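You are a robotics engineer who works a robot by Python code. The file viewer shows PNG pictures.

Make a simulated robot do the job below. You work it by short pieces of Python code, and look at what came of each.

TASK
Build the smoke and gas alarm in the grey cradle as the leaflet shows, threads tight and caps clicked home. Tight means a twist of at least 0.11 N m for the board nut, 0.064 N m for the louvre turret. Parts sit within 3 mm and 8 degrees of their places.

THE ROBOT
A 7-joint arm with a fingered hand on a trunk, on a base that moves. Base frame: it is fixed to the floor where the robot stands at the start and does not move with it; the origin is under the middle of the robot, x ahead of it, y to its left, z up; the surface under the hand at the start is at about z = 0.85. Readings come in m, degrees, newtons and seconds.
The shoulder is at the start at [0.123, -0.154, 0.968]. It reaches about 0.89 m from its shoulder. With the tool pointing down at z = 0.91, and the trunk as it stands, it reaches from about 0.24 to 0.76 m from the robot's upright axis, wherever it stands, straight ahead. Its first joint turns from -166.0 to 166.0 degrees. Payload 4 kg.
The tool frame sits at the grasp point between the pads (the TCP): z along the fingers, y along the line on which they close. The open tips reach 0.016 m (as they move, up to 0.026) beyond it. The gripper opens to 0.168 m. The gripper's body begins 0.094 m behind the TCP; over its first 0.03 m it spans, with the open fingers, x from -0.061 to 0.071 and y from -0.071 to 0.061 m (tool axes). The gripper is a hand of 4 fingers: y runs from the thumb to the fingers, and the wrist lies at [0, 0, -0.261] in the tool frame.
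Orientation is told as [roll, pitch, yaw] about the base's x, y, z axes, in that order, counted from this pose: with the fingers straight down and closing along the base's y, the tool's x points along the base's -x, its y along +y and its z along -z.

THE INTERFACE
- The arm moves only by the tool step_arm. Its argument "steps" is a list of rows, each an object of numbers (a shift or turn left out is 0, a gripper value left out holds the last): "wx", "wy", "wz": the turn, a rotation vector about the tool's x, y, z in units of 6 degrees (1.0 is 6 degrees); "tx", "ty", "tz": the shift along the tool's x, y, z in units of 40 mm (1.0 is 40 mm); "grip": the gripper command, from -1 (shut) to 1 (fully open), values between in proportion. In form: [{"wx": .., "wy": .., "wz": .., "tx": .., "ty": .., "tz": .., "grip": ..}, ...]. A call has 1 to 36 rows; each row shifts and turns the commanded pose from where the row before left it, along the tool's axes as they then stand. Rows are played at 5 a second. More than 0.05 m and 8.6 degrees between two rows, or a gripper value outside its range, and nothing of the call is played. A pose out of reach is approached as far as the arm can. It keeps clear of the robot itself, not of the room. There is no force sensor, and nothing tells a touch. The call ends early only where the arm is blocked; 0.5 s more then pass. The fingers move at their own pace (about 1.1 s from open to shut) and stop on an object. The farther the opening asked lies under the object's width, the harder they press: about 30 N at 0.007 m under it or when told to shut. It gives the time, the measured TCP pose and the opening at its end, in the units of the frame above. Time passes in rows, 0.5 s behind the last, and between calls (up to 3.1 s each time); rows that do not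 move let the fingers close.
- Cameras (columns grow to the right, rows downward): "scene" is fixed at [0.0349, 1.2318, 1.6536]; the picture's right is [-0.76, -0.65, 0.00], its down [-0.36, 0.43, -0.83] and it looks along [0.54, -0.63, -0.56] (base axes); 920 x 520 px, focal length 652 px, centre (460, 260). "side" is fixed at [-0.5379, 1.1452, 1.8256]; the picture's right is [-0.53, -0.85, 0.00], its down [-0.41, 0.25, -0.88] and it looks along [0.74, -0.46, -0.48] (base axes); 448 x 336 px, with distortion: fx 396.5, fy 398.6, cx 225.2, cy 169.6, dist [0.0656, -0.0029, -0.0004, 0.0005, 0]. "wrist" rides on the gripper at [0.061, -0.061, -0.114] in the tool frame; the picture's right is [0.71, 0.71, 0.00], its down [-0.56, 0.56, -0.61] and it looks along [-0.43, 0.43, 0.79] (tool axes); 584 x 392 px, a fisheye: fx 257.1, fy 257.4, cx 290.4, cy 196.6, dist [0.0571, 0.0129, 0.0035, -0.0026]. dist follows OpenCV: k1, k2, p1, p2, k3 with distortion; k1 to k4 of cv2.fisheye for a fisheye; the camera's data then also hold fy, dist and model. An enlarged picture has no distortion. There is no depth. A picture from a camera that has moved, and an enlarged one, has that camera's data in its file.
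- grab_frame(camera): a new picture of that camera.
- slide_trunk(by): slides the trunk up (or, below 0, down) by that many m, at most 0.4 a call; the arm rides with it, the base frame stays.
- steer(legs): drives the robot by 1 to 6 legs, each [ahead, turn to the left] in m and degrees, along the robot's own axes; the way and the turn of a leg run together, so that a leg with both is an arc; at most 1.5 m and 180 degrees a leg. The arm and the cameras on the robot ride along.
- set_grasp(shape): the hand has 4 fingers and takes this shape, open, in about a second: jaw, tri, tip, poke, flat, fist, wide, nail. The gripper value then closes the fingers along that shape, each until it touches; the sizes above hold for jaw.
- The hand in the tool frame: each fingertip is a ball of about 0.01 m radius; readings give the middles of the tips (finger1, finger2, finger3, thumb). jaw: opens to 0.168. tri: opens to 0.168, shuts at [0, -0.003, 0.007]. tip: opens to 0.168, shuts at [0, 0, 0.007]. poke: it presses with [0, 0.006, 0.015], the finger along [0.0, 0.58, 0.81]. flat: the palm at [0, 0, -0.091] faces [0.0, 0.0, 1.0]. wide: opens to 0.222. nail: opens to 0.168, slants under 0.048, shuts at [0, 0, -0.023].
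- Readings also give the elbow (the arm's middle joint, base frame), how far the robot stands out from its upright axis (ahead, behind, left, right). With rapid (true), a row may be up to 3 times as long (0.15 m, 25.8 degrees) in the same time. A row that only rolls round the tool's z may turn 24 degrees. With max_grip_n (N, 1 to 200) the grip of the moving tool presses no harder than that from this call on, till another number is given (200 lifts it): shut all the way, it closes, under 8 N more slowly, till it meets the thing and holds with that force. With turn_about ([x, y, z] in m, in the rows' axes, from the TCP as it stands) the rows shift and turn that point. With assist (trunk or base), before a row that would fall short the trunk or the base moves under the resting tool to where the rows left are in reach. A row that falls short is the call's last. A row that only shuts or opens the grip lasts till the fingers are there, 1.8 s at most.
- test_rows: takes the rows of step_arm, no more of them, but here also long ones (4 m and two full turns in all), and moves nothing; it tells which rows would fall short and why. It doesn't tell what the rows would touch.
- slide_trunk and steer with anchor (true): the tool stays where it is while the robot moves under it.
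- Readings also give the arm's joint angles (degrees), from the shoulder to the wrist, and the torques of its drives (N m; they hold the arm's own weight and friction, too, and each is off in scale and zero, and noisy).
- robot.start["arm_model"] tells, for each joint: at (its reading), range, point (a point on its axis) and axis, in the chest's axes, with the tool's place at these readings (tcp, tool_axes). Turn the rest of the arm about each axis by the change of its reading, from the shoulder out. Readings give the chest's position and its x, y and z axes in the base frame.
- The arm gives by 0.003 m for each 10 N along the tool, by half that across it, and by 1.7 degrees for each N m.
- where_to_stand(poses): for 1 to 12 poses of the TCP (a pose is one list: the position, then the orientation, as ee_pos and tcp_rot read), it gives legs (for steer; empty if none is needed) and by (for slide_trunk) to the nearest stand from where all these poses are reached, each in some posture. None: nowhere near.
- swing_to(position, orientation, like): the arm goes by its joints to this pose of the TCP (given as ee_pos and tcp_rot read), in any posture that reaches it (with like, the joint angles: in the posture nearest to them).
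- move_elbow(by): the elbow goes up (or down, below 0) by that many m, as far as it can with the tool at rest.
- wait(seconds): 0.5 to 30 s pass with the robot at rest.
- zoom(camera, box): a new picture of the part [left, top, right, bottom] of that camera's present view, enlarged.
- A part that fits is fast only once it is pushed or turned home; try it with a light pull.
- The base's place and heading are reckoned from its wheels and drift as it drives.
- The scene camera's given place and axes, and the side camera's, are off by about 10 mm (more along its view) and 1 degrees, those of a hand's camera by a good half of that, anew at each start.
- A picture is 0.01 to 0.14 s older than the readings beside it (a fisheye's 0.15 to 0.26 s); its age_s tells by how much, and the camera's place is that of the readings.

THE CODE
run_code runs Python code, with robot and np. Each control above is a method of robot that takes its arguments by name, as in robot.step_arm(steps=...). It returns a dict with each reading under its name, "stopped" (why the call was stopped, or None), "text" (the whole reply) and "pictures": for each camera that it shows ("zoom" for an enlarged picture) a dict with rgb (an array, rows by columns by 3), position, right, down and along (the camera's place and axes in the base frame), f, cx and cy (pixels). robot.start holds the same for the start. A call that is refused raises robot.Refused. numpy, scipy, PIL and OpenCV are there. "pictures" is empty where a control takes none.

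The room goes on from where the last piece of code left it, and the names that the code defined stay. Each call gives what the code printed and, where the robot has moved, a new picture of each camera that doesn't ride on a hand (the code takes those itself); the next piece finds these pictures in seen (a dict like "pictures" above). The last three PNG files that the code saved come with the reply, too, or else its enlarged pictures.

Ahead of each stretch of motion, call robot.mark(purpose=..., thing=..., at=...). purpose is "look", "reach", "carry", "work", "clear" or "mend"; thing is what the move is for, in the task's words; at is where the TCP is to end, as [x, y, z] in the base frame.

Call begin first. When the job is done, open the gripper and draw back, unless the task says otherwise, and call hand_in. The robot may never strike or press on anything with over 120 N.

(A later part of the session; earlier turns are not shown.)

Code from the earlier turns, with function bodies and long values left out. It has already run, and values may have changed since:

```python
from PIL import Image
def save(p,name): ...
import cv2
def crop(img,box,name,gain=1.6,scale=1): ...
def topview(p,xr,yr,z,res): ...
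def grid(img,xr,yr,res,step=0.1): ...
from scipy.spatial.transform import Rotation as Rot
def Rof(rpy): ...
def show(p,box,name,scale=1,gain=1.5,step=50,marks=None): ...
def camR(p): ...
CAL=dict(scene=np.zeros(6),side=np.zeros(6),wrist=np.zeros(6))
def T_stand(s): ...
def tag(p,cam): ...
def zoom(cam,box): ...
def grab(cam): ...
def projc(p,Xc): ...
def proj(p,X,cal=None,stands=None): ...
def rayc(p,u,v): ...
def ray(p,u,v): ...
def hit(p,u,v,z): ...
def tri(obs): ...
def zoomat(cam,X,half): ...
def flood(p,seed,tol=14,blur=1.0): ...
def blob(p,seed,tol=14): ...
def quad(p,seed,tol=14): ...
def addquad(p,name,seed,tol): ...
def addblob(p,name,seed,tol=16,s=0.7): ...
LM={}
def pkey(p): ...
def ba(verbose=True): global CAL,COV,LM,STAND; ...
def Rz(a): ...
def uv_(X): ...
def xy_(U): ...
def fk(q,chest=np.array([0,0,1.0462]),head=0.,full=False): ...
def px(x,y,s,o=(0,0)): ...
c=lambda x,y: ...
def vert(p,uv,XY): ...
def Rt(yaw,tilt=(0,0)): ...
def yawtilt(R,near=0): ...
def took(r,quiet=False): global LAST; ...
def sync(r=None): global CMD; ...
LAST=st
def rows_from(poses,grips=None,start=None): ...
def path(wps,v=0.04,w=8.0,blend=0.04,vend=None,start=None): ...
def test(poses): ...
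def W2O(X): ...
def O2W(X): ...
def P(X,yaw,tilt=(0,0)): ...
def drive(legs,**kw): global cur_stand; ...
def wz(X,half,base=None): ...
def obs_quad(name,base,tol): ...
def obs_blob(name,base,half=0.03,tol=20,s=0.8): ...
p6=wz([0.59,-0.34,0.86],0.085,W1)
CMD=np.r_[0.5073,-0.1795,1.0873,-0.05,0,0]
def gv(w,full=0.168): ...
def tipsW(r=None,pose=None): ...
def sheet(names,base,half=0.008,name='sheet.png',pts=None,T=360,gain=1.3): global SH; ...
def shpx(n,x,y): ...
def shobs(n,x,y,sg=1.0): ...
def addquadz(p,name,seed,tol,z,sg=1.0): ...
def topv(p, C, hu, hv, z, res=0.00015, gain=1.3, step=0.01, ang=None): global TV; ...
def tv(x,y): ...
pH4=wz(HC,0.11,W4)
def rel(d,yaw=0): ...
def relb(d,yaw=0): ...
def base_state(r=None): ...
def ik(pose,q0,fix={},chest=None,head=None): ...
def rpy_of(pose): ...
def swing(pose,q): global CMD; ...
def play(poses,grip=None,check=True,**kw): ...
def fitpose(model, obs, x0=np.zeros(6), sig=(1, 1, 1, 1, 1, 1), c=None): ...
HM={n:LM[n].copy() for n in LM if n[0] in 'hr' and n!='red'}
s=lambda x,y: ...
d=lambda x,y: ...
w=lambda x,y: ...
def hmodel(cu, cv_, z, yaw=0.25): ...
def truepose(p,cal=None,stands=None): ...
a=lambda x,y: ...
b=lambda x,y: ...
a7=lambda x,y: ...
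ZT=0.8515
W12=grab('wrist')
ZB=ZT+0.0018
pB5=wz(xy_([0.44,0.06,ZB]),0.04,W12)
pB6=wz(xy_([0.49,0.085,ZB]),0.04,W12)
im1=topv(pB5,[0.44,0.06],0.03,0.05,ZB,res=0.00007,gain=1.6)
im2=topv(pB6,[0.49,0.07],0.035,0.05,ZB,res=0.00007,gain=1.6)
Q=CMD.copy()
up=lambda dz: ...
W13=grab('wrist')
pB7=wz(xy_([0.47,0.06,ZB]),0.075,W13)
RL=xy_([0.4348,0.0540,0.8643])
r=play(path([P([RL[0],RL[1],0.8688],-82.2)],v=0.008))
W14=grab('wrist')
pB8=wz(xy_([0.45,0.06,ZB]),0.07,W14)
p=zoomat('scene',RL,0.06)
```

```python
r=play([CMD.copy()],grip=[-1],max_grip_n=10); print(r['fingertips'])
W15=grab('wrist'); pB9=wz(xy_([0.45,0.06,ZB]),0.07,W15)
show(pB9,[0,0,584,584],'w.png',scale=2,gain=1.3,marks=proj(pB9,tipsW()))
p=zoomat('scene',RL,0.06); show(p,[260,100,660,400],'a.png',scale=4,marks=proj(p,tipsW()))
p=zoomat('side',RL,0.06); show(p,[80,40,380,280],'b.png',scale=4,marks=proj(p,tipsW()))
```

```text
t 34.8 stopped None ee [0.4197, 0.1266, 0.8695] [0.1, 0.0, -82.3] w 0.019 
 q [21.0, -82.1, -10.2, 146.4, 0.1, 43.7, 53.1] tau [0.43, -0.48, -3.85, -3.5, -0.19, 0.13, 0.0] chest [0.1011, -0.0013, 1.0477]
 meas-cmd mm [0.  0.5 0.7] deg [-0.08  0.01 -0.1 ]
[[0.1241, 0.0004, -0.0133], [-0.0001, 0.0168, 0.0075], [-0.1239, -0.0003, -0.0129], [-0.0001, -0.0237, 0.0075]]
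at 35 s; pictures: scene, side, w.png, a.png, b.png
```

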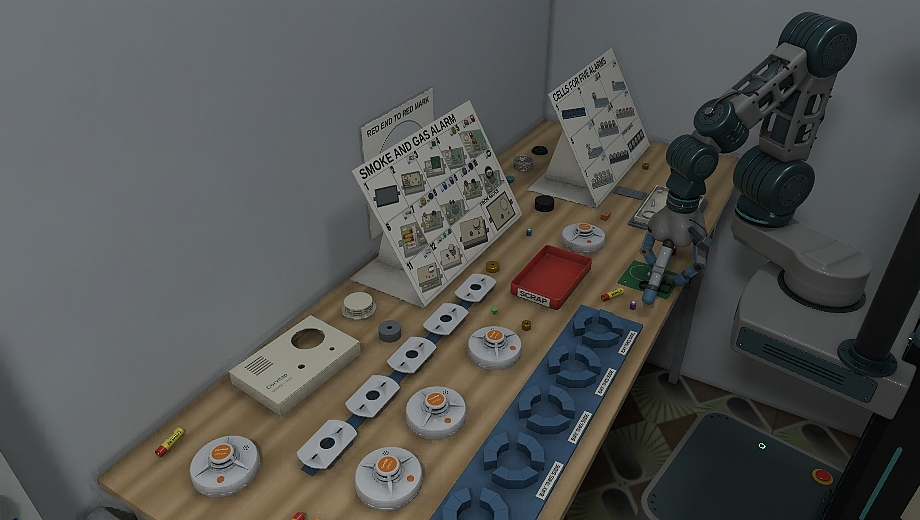

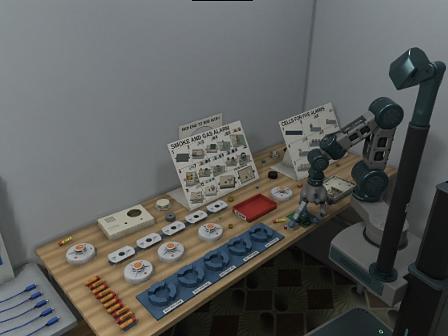

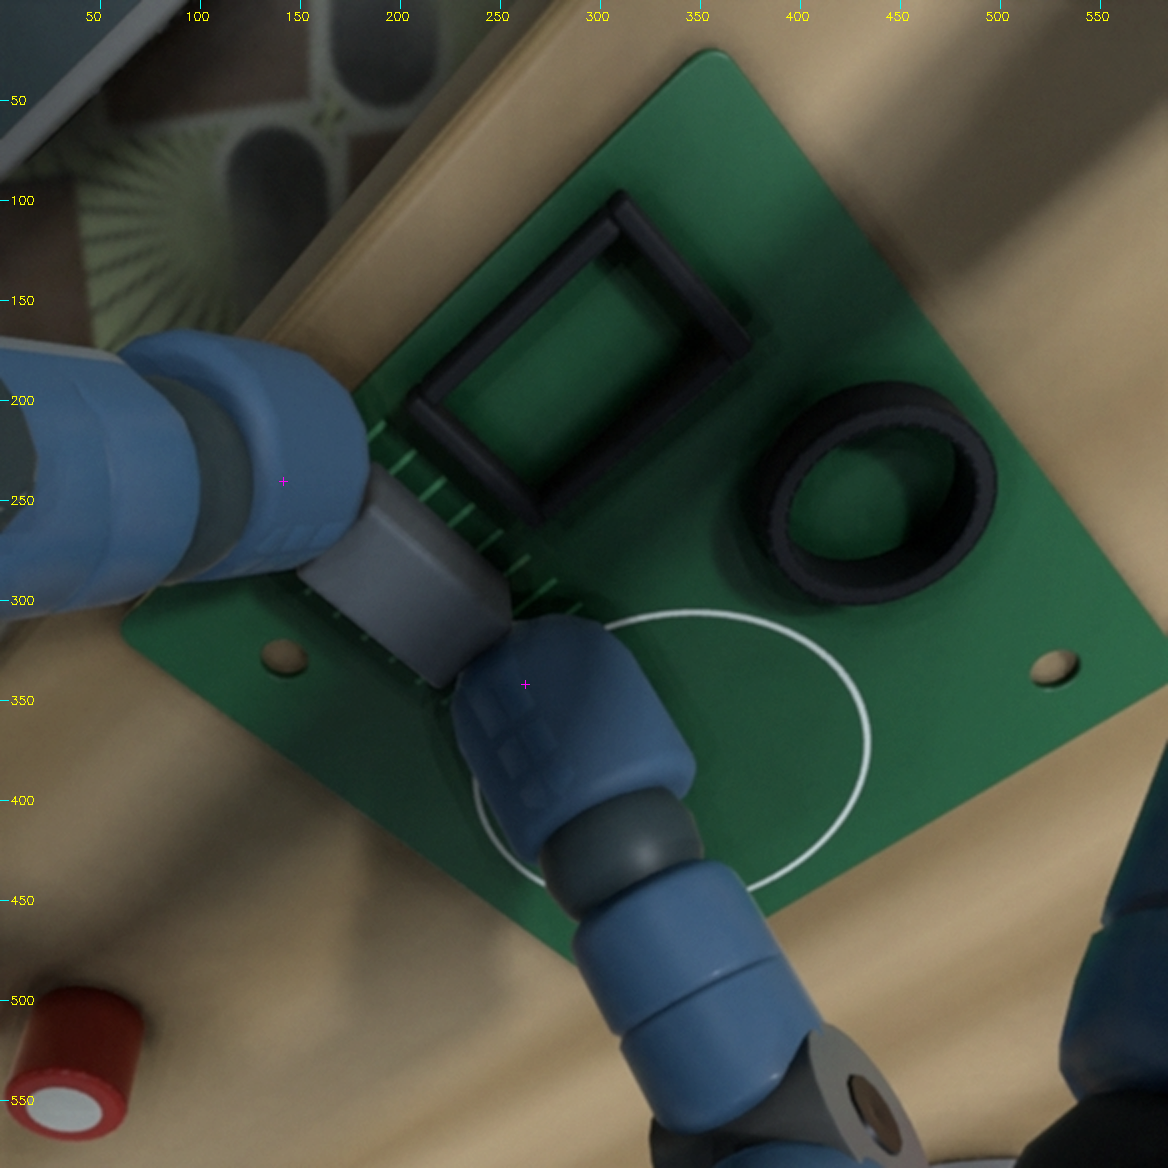

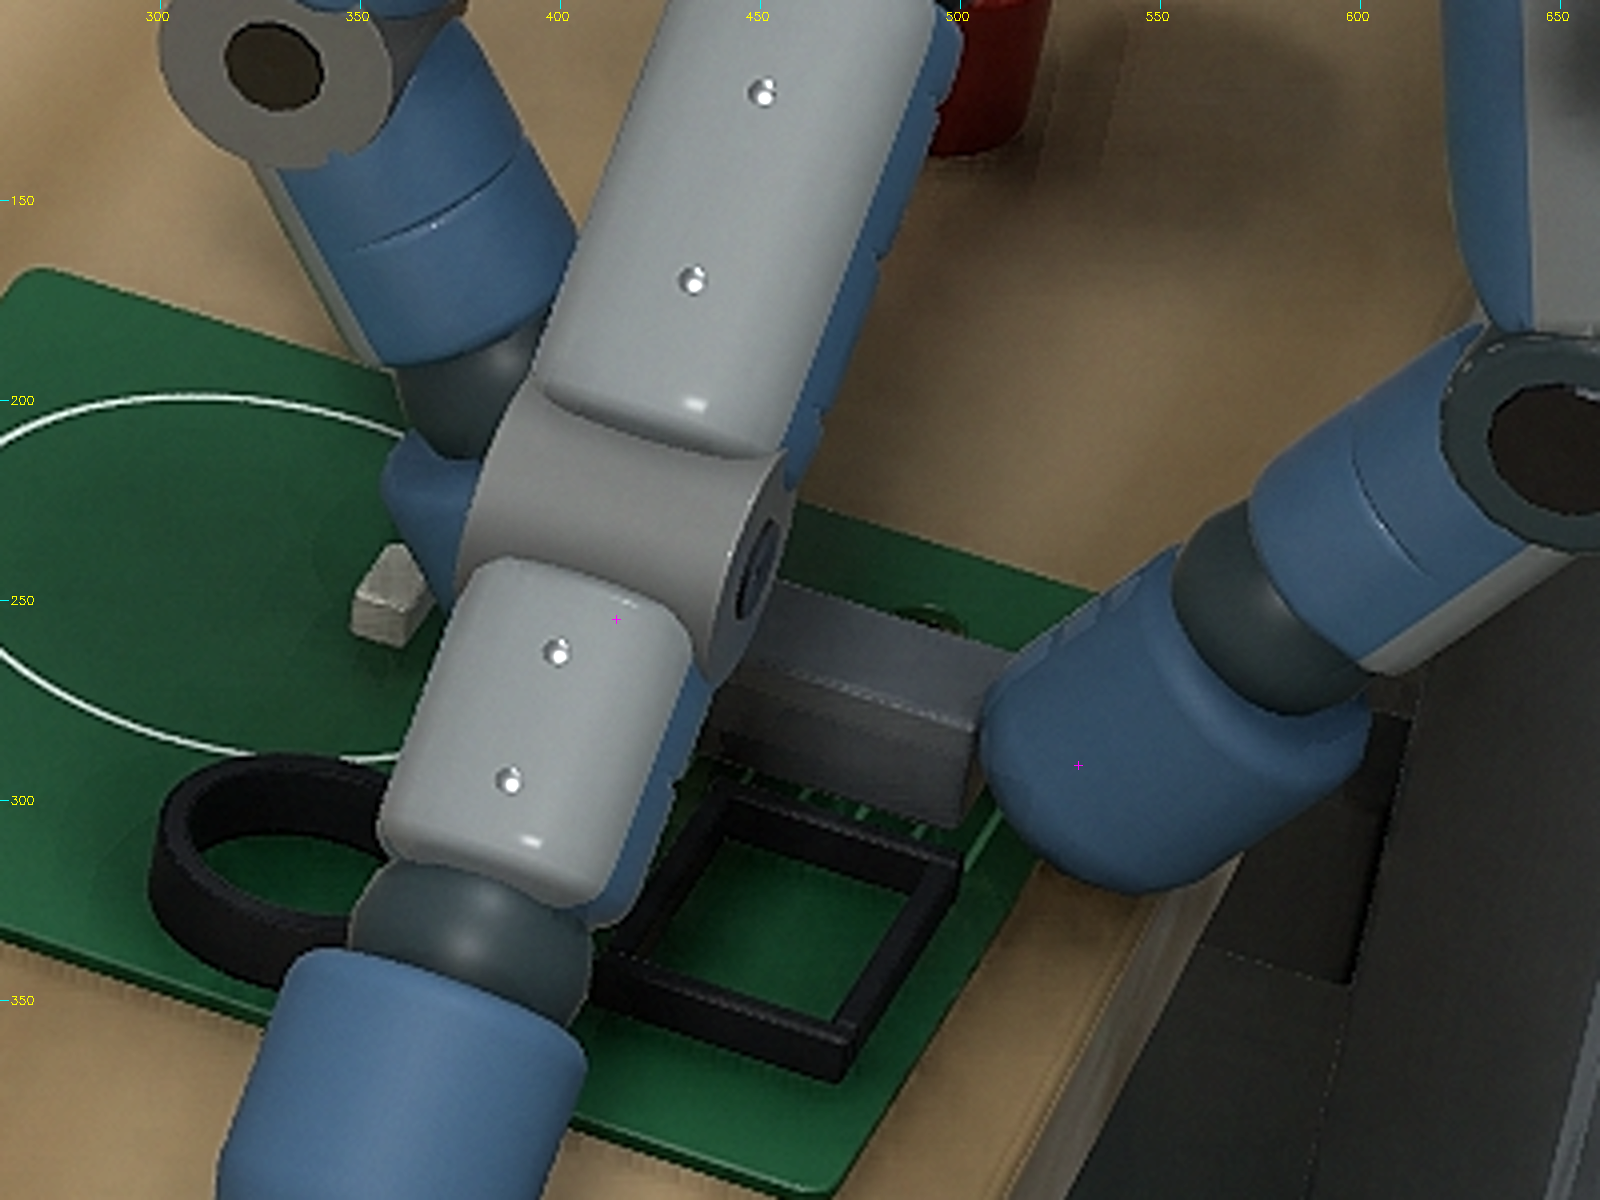

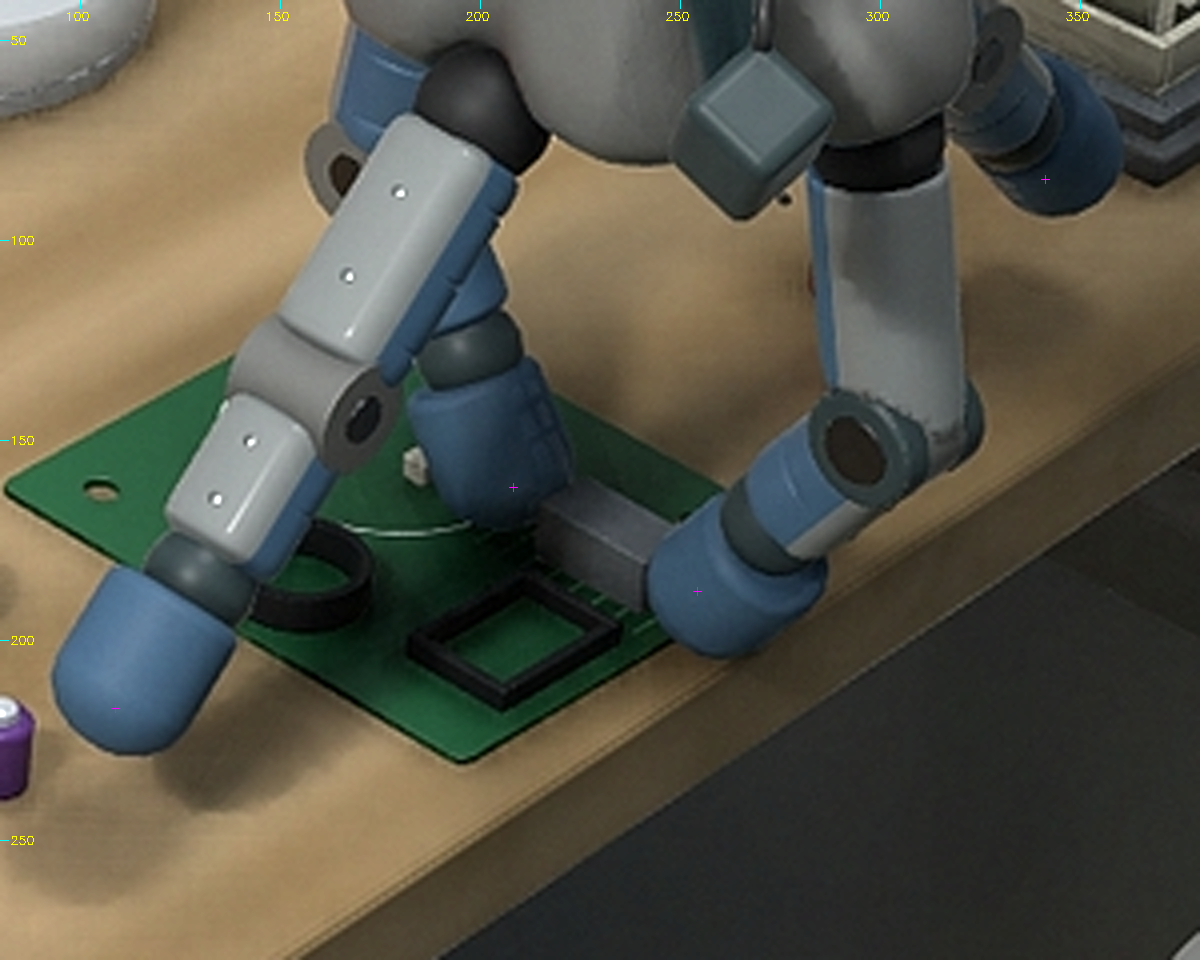

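```python
robot.mark(purpose='carry',thing='circuit board',at=[RL[0],RL[1],0.885])
r=play([rel([0,0,z]) for z in [0.001,0.002,0.003,0.005,0.009,0.015]]); print(r['fingertips'])
W16=grab('wrist'); pB10=wz(xy_([0.45,0.06,ZB+0.014]),0.07,W16)
show(pB10,[0,0,584,584],'w.png',scale=2,gain=1.3,marks=proj(pB10,tipsW()))
p=zoomat('side',RL,0.06); show(p,[60,20,380,280],'b.png',scale=4,marks=proj(p,tipsW()))
```

```text
t 36.5 stopped None ee [0.4193, 0.1263, 0.8835] [-0.2, -0.2, -82.2] w 0.0206 
 q [21.3, -82.3, -12.5, 145.0, 0.0, 47.5, 53.1] tau [-0.07, 0.39, -4.12, -5.3, -0.12, 0.03, -0.02] chest [0.1013, -0.0012, 1.0476]
 meas-cmd mm [-0.4  0.2 -0.3] deg [ 0.02 -0.23  0.17]
[[0.1097, -0.0001, 0.0005], [0.0003, 0.0167, 0.0065], [-0.0991, 0.0004, 0.0047], [0.0002, -0.0207, 0.0057]]
at 37 s; pictures: scene, side, w.png, b.png
```

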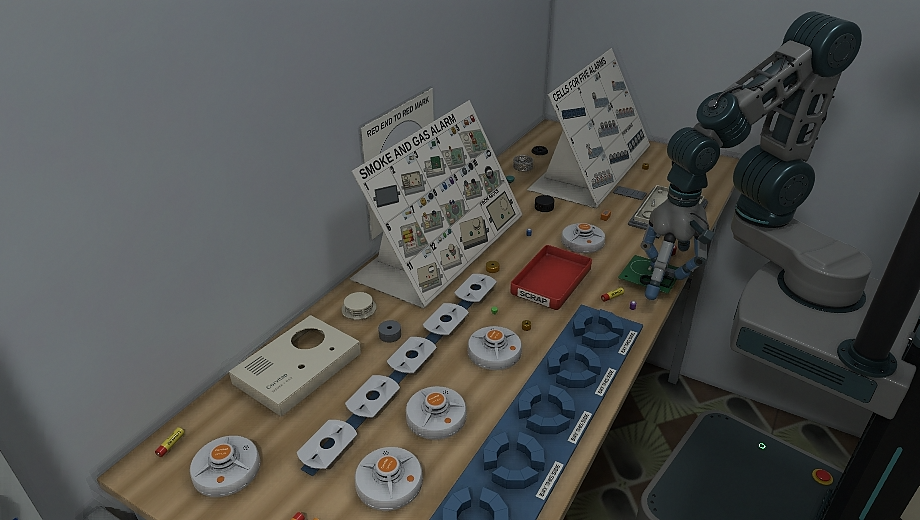

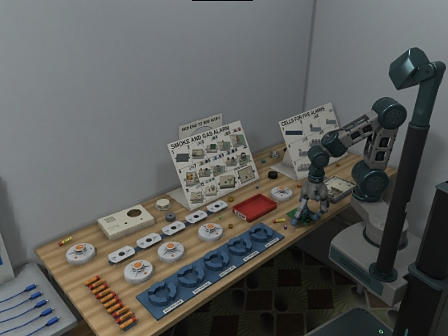

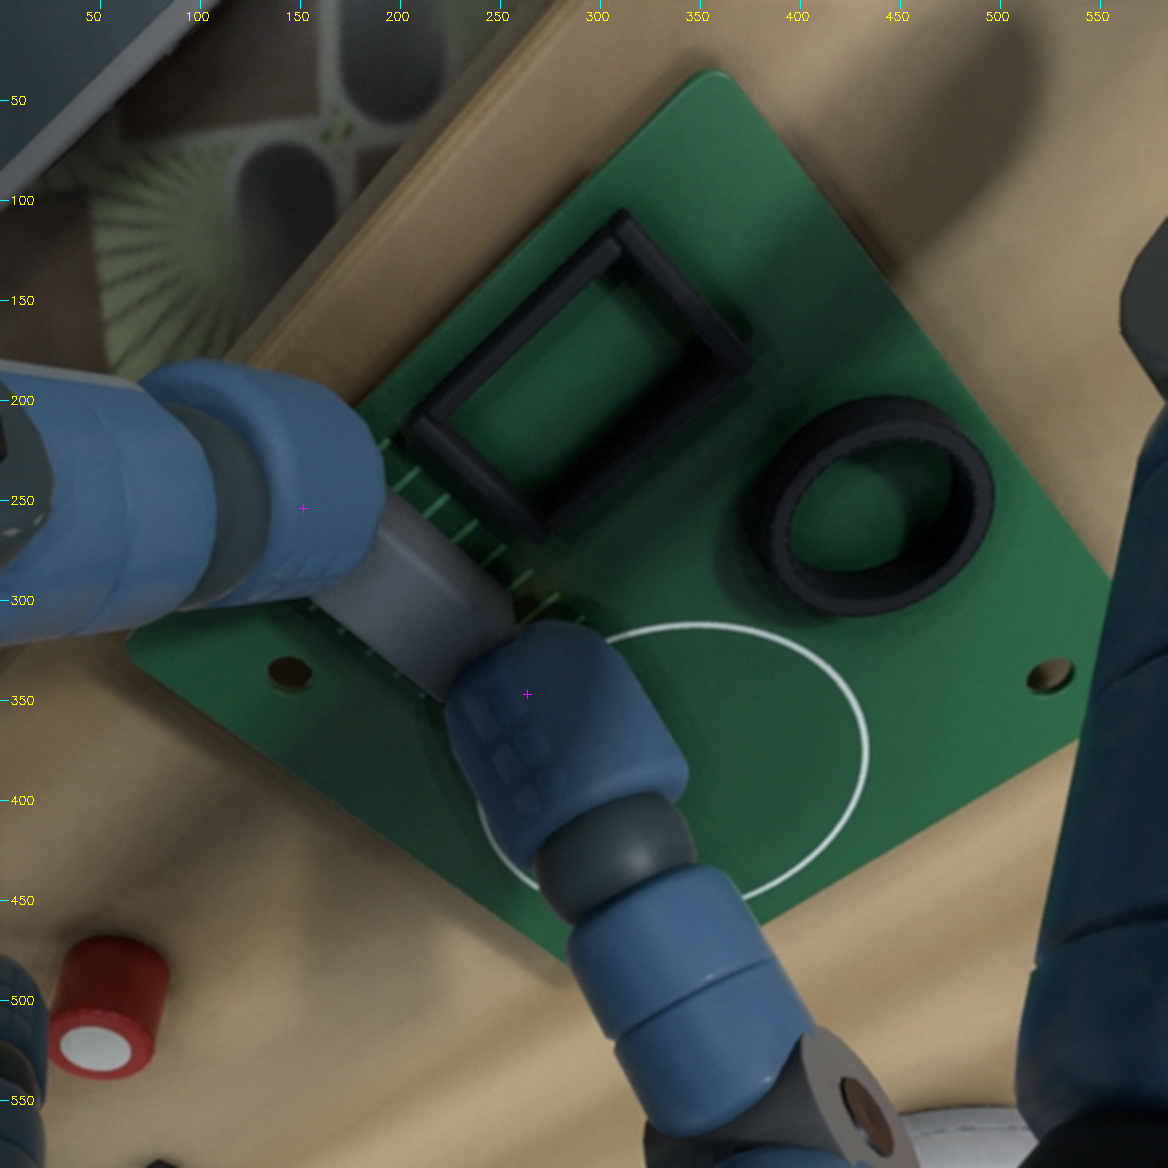

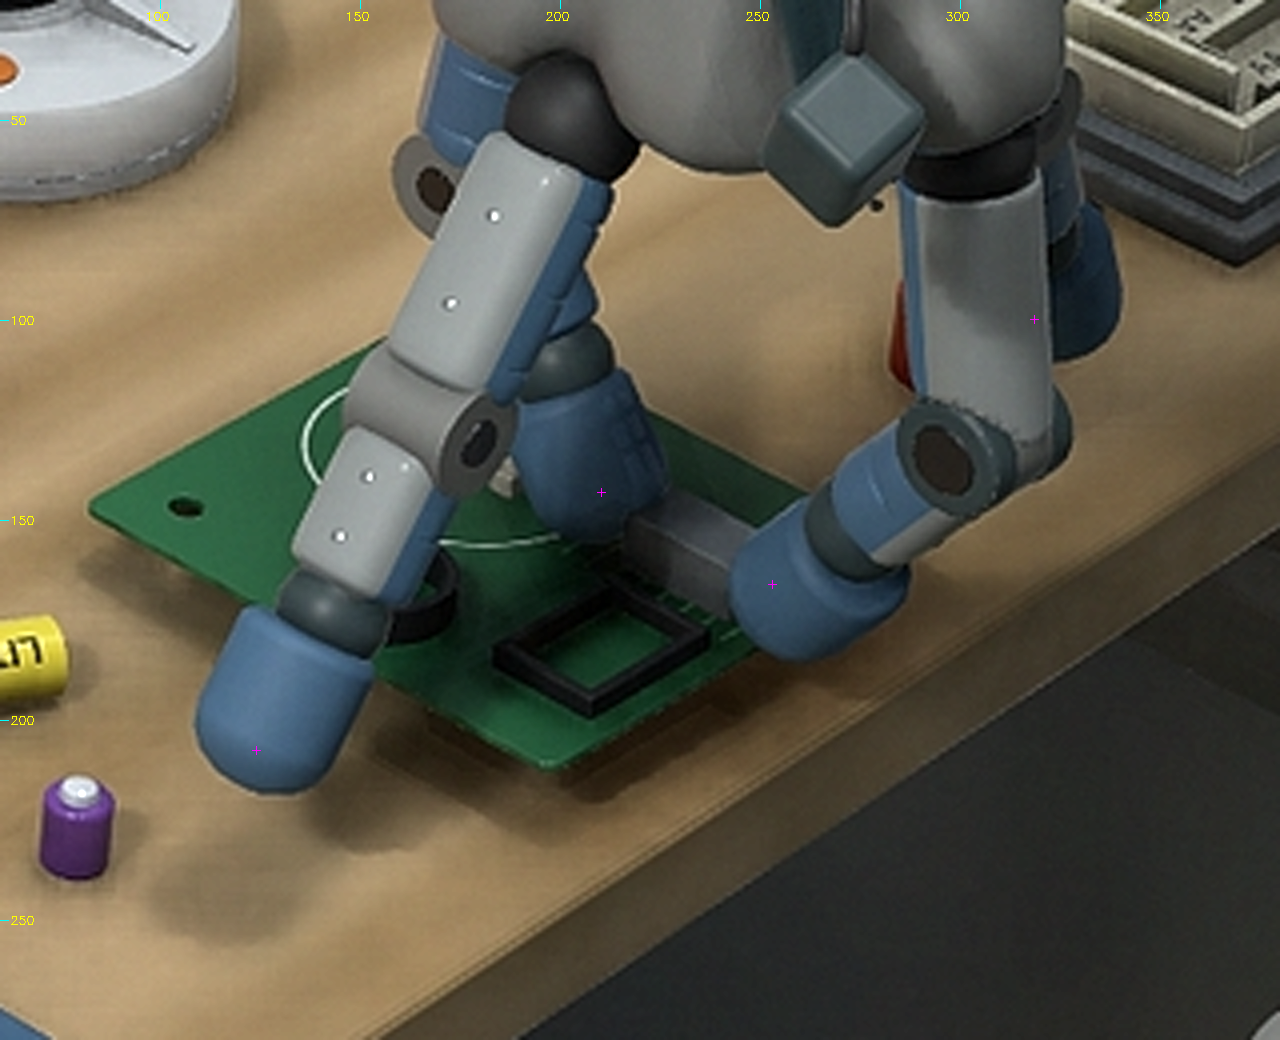

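```python
r=play([relb([0.002*i,0,z]) for i,z in enumerate([0.003,0.007,0.012,0.017,0.022,0.026,0.029,0.031])]); print(r['fingertips'])
W17=grab('wrist'); show(W17,[0,0,584,392],'w.png',scale=2,gain=1.1)
p=zoomat('side',O2W(CMD[:3]),0.06); show(p,[60,20,380,280],'b.png',scale=4,marks=proj(p,tipsW()))
```

```text
t 38.4 stopped None ee [0.4334, 0.1272, 0.9152] [-0.2, -0.1, -82.2] w 0.0201 
 q [21.9, -80.2, -14.3, 139.4, -0.1, 54.9, 50.4] tau [0.36, 0.38, -3.88, -5.57, 0.02, 0.02, -0.04] chest [0.1012, -0.0013, 1.0476]
 meas-cmd mm [-0.1 -1.3  0.4] deg [ 0.02 -0.13  0.18]
[[0.1097, -0.0001, 0.0005], [0.0003, 0.0167, 0.0065], [-0.0976, -0.0007, 0.0058], [0.0002, -0.0207, 0.0057]]
at 38 s; pictures: scene, side, w.png, b.png
```

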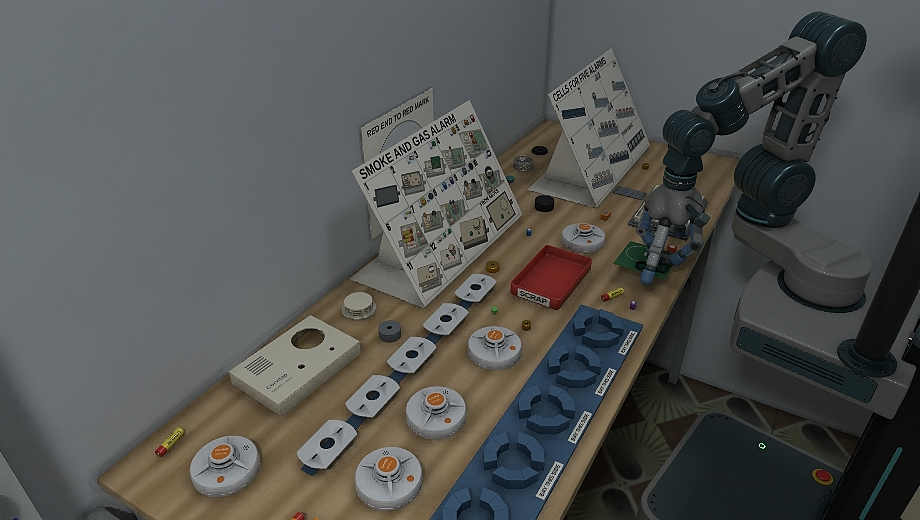

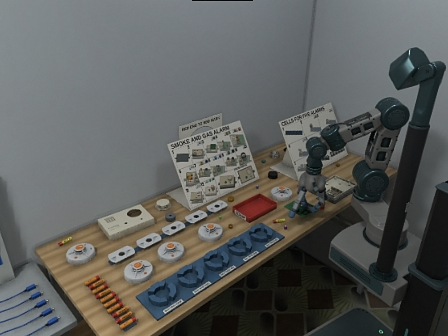

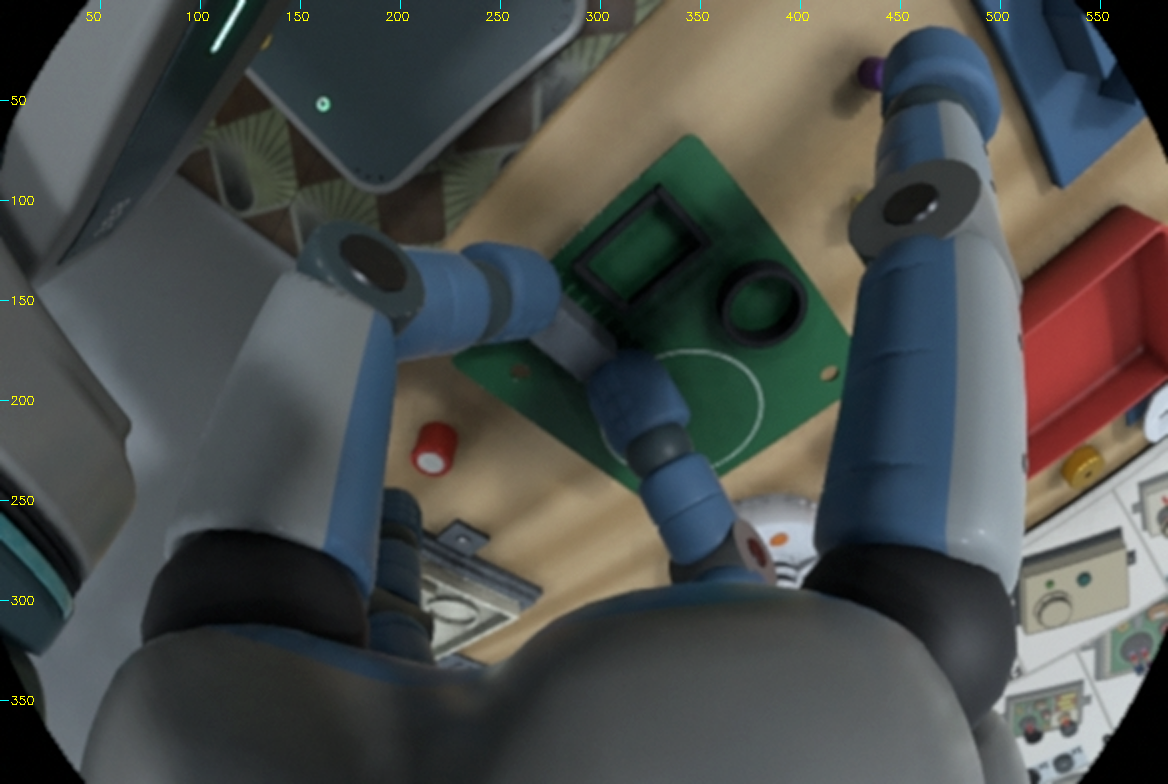

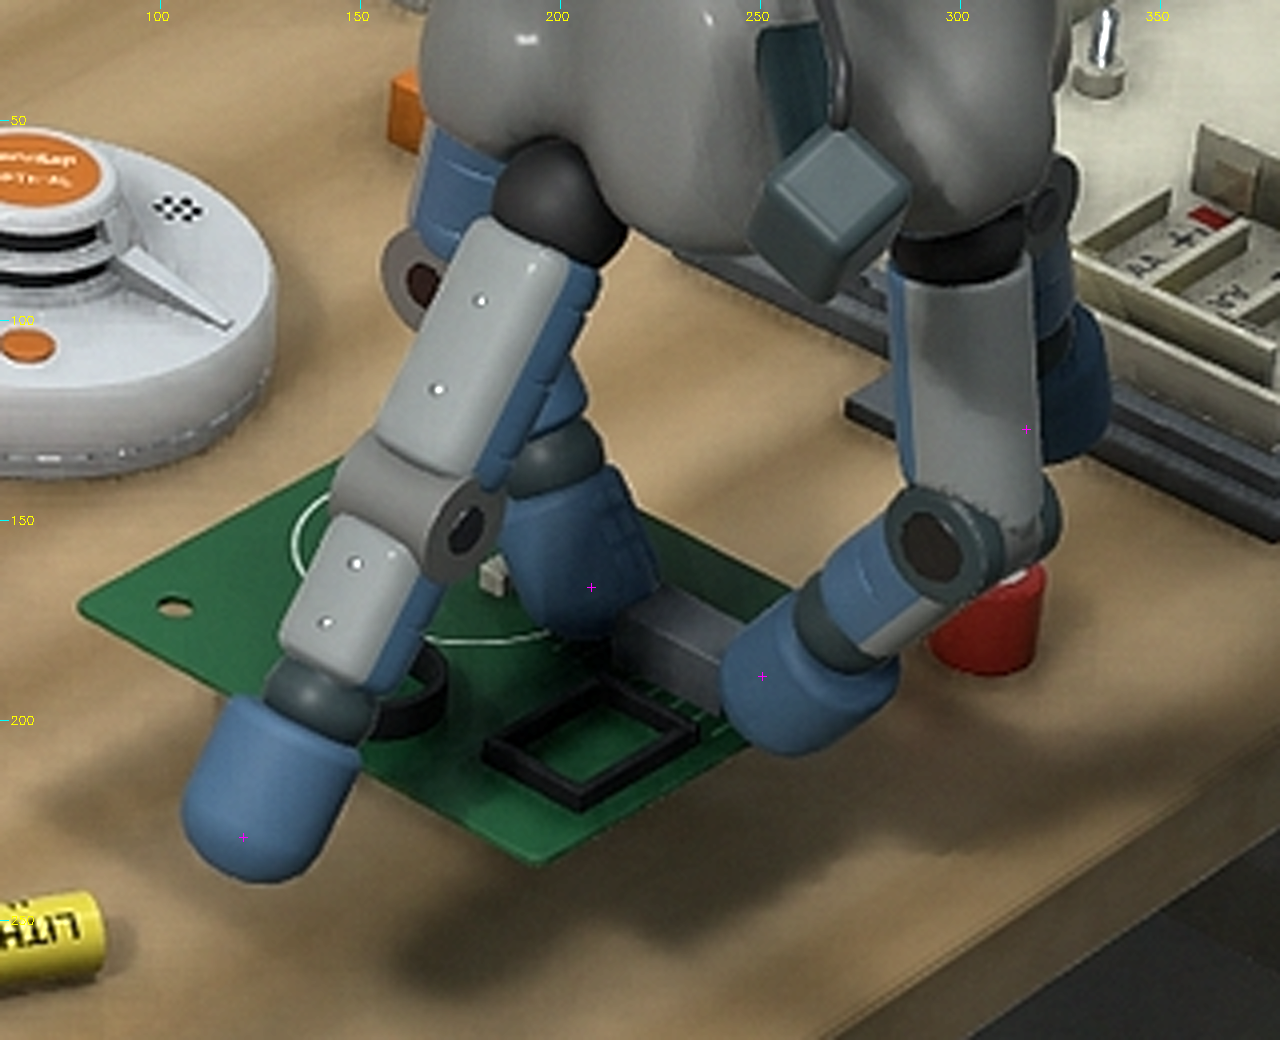

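```python
def tiles(lst,name,half=0.01,res=0.00005,gain=1.3,n=4):
    global TL
    TL=[];ims=[]
    for p,C,z in lst:
        im=topv(p,C,half,half,z,res=res,gain=gain,step=0.005); T=int(round(2*half/res)); im=im[:T,:T].copy()
        cv2.drawMarker(im,(T//2,T//2),(255,0,255),cv2.MARKER_CROSS,11,1); cv2.rectangle(im,(0,0),(T-1,T-1),(0,0,0),1); ims.append(im); TL.append((TV,T,n))
    while len(ims)%n: ims.append(ims[0]*0)
    Image.fromarray(np.vstack([np.hstack(ims[i:i+n]) for i in range(0,len(ims),n)])).save(name)
def tl(x,y):
    T,n=TL[0][1:]; i=int(y//T)*n+int(x//T); V=TL[i][0]; return np.array([V[0]-(y%T)*V[2],V[1]-(x%T)*V[2],V[3]])
def tlobs(x,y):
    T,n=TL[0][1:]; i=int(y//T)*n+int(x//T); p=TL[i][0][4]; return p,proj(p,xy_(tl(x,y)))
S1=[0.4855,-0.504];S2=[0.5602,-0.4315];B3=[0.524,-0.4565];B4=[0.4812,-0.4275]
tiles([(p,C,0.8600) for p in (pH4,p6) for C in (S1,S2,B3,B4)],'a.png')
```

```text
at 38 s; pictures: a.png
```

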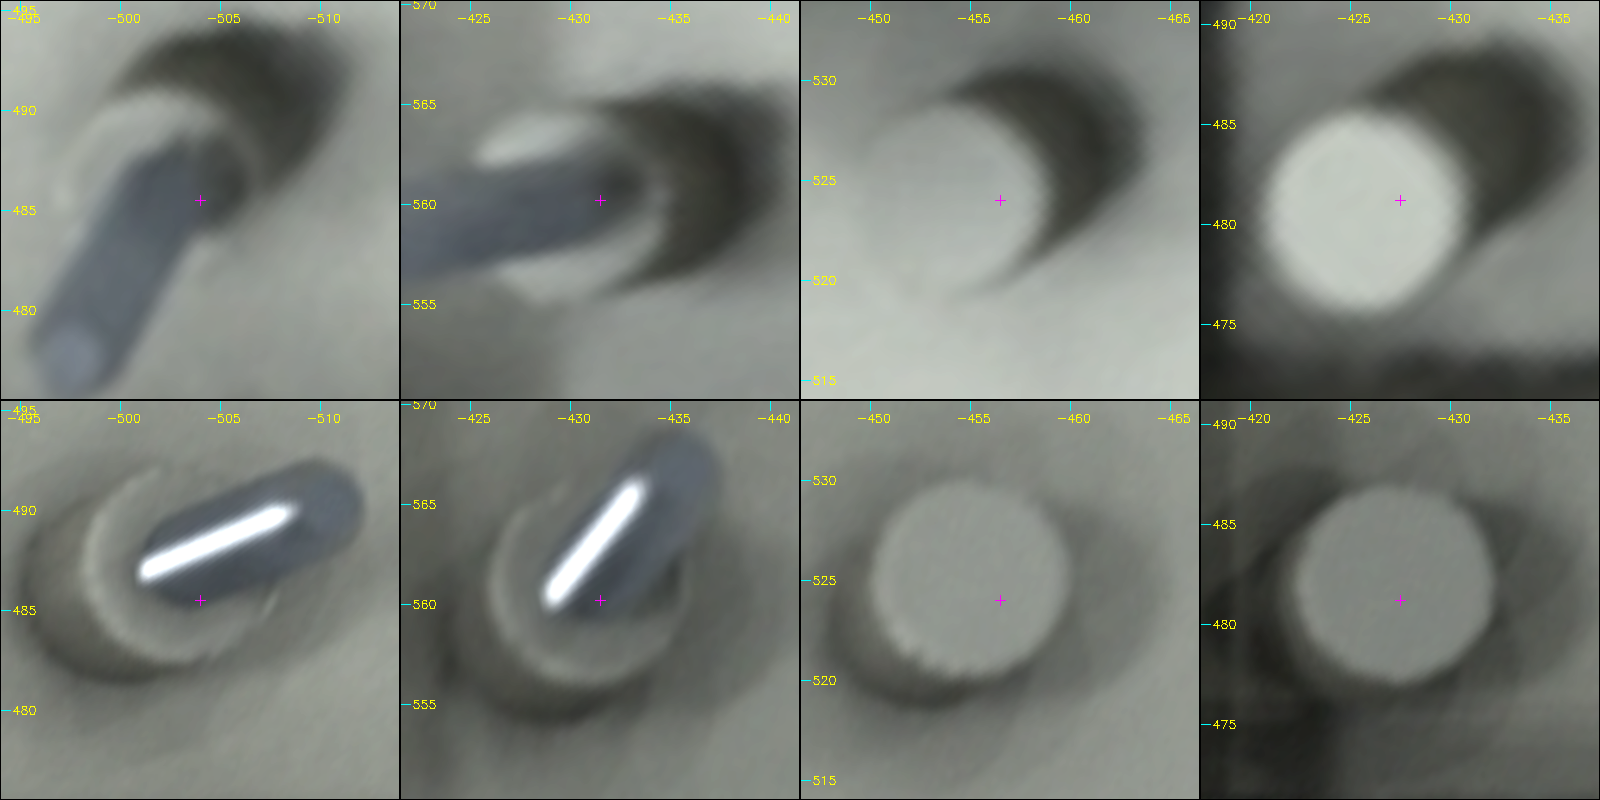

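```python
for n,a_,b_ in [('s1',(159,190),(181,563)),('s2',(572,204),(588,585)),('b3',(950,202),(971,580)),('b4',(1364,211),(1394,584)),('s1t',(72,353),(325,508))]:
    X,e=tri([tlobs(*a_),tlobs(*b_)]); HM[n]=X; print(n,uv_(X).round(4),np.array(e))
for n in HM:
    if n in LM: HM[n]=LM[n].copy()
def rigid2d(A,B):
    A=np.array(A);B=np.array(B); ca,cb=A.mean(0),B.mean(0); a=(A-ca)[:,:2];b=(B-cb)[:,:2]
    th=np.arctan2((a[:,0]*b[:,1]-a[:,1]*b[:,0]).sum(),(a*b).sum()); R=Rz(th); return R,cb-R@ca,np.degrees(th),((A@R.T+cb-R@ca-B)*1000).round(2)
Rh,th_,ang,e=rigid2d([HM[n] for n in ['hNR','hFR','hNL','hFL']],[LM[n] for n in ['HFL','HNL','HFR','HNR']]); print(ang,e)
HS={n:Rh@X+th_ for n,X in HM.items()}
for n in ['s1','s2','s1t','b3','r2NL','r3NR']: print(n,uv_(HS[n]).round(4))
BM={'h1':[0.51093,0.10082],'h2':[0.43444,0.0316],'t1':[0.47-191*7e-5,0.11-648*7e-5],'t2':[0.47-262*7e-5,0.11-645*7e-5],'t6':[0.47-548*7e-5,0.11-635*7e-5],'t7':[0.47-620*7e-5,0.11-633*7e-5]}
BM={n:xy_(np.r_[v,ZB]) for n,v in BM.items()}
pw=wz(xy_([0.475,0.06,0.9]),0.075,W17); Image.fromarray(topv(pw,[0.478,0.065],0.06,0.06,0.8985,res=0.0001,gain=1.5)).save('c.png')
```

```text
s1 [ 0.487  -0.5024  0.8614] [0.11 0.11]
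s2 [ 0.5603 -0.4307  0.8609] [0.24 0.24]
b3 [ 0.5245 -0.4547  0.8611] [0.17 0.17]
b4 [ 0.4816 -0.4268  0.8613] [0.1 0.1]
s1t [ 0.4869 -0.5025  0.873 ] [0.03 0.03]
-179.71770058041494 [[ 0.13 -0.34 -0.12]
 [ 0.37 -0.51 -1.26]
 [-0.28  0.84  0.77]
 [-0.22  0.02  0.61]]
s1 [ 0.5473 -0.2185  0.8707]
s2 [ 0.4743 -0.2906  0.8703]
s1t [ 0.5474 -0.2184  0.8824]
b3 [ 0.51   -0.2664  0.8705]
r2NL [ 0.4885 -0.1497  0.8655]
r3NR [ 0.4709 -0.1905  0.8655]
at 38 s; pictures: c.png
```

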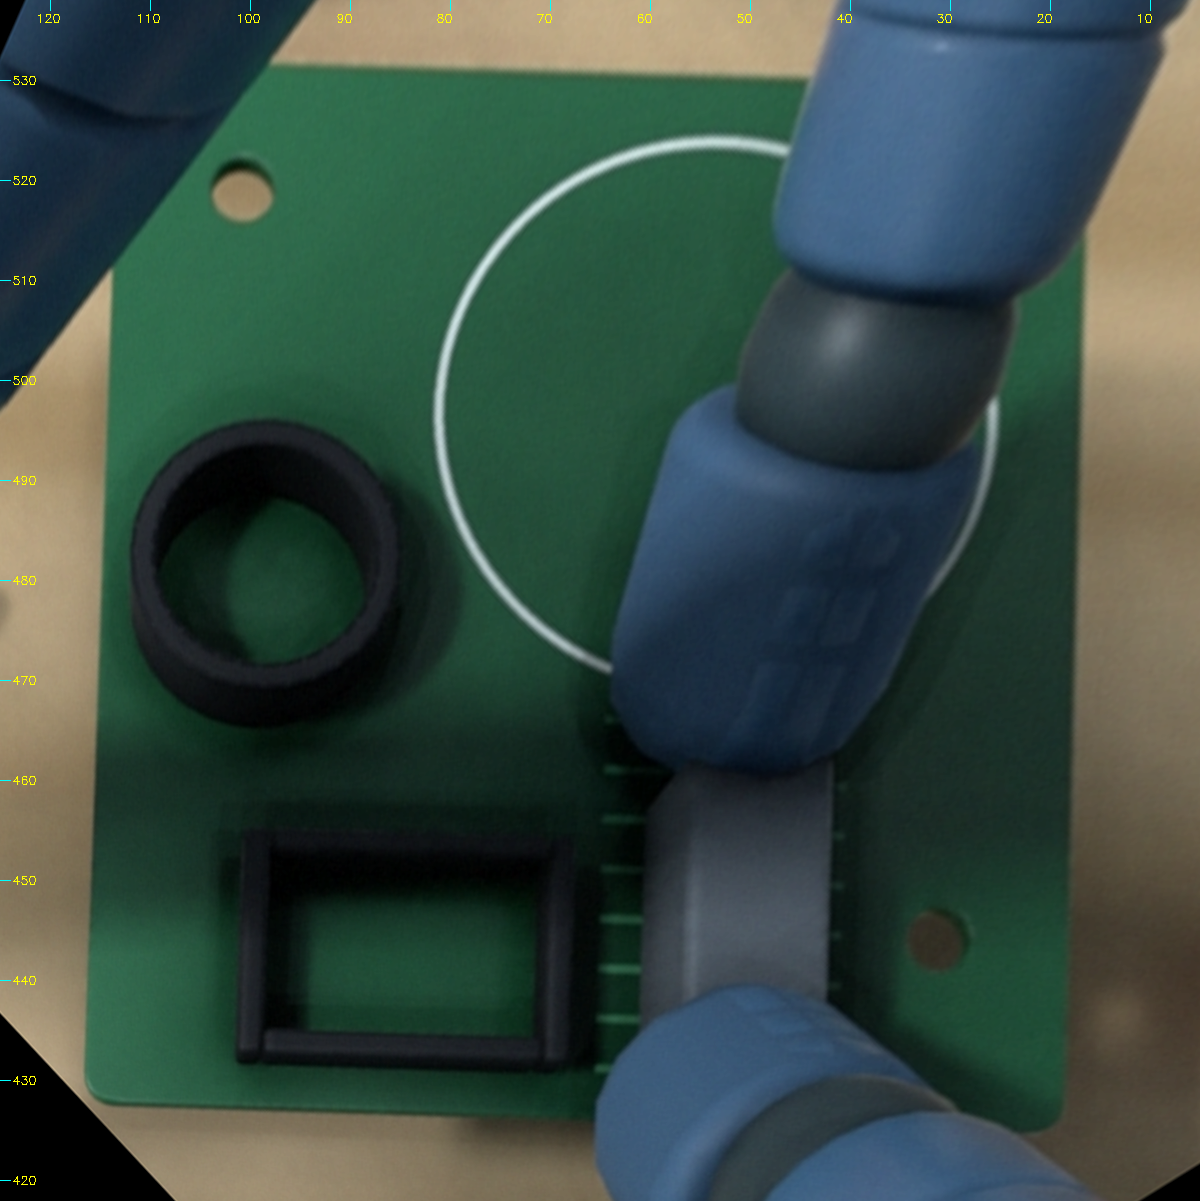

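```python
CAMOFF=np.array([0.0606,-0.0606,-0.114])
def tcp_of(p):
    # TCP (world) that goes with this view's camera pose
    o,R=truepose(p); Rn=R@Rot.from_rotvec(-CAL['wrist'][3:]).as_matrix(); on=o-Rn@CAL['wrist'][:3]
    Rtool=Rn@RCT.T; return on-Rtool@CAMOFF,Rtool
RCT=np.array([[0.7071,0.7071,0],[-0.5576,0.5576,-0.6149],[-0.4348,0.4348,0.7886]]).T
def in_tool(p,X):
    t,R=tcp_of(p); return (np.asarray(X)-t)@R
h1=hit(pw,*proj(pw,xy_(tv(242,189))),0.8978); h2=hit(pw,*proj(pw,xy_(tv(940,939))),0.8987)
h1t,h2t=in_tool(W17,h1),in_tool(W17,h2); print(h1t,h2t,np.linalg.norm(h1-h2),tcp_of(W17)[0],O2W(CMD[:3]),yawtilt(tcp_of(W17)[1]))
def place2(ta,tb,A,B,z,yaw0):
    # hand pose that puts tool points ta,tb over world points A,B, with their mean height at z
    R=Rt(yaw0); d=R@(tb-ta); D=B-A; yaw=yaw0+np.degrees(np.arctan2(d[0]*D[1]-d[1]*D[0],d[:2]@D[:2])); R=Rt(yaw)
    M=(A+B)/2; M[2]=z; return M-R@(ta+tb)/2,yaw
X,yaw=place2(h1t,h2t,HS['s1'],HS['s2'],0.8868,-82); print(uv_(X),yaw)
robot.mark(purpose='carry',thing='circuit board',at=[X[0],X[1],0.89])
r=play(path([P([X[0],X[1],0.922],yaw),P(X,yaw)],v=0.03,blend=0.015,vend=[.7,.4,.2])); print(r['fingertips'])
W18=grab('wrist')
pa1=wz(HS['s1']+[0,0,.015],0.014,W18); pa2=wz(HS['s2']+[0,0,.015],0.014,W18)
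tiles([(pa1,uv_(HS['s1']),0.8868),(pa2,uv_(HS['s2']),0.8868)],'a.png',half=0.012,res=0.00004,n=2,gain=1.6)
p=zoomat('scene',HS['b3']+[0,0,0.01],0.06); show(p,[200,60,720,440],'b.png',scale=3)
show(W18,[0,0,584,392],'w.png',scale=2,gain=1.1)
```

```text
[0.04739692 0.07087937 0.01719689] [-0.02479106 -0.00241232  0.01632013] 0.10287734031028191 [0.43128948 0.13112072 0.91504457] [0.43305975 0.12960205 0.9148    ] (np.float64(-82.1796806104133), array([0.05263499, 0.08951572]))
[ 0.47653825 -0.26590507  0.90355851] -80.14559391112581
t 41.6 stopped None ee [0.5155, -0.1805, 0.9043] [0.0, 0.1, -80.4] w 0.0201 
 q [64.6, -58.3, -0.1, 127.5, -0.2, 52.6, -15.9] tau [1.01, 0.03, -7.64, -5.28, 0.12, -0.09, -0.06] chest [0.1012, -0.0013, 1.0476]
 meas-cmd mm [0.3 1.6 0.7] deg [-0.24  0.1   0.02]
[[0.1097, -0.0001, 0.0005], [0.0003, 0.0167, 0.0065], [-0.0976, -0.0007, 0.0058], [0.0002, -0.0207, 0.0057]]
at 42 s; pictures: scene, side, a.png, b.png, w.png
```

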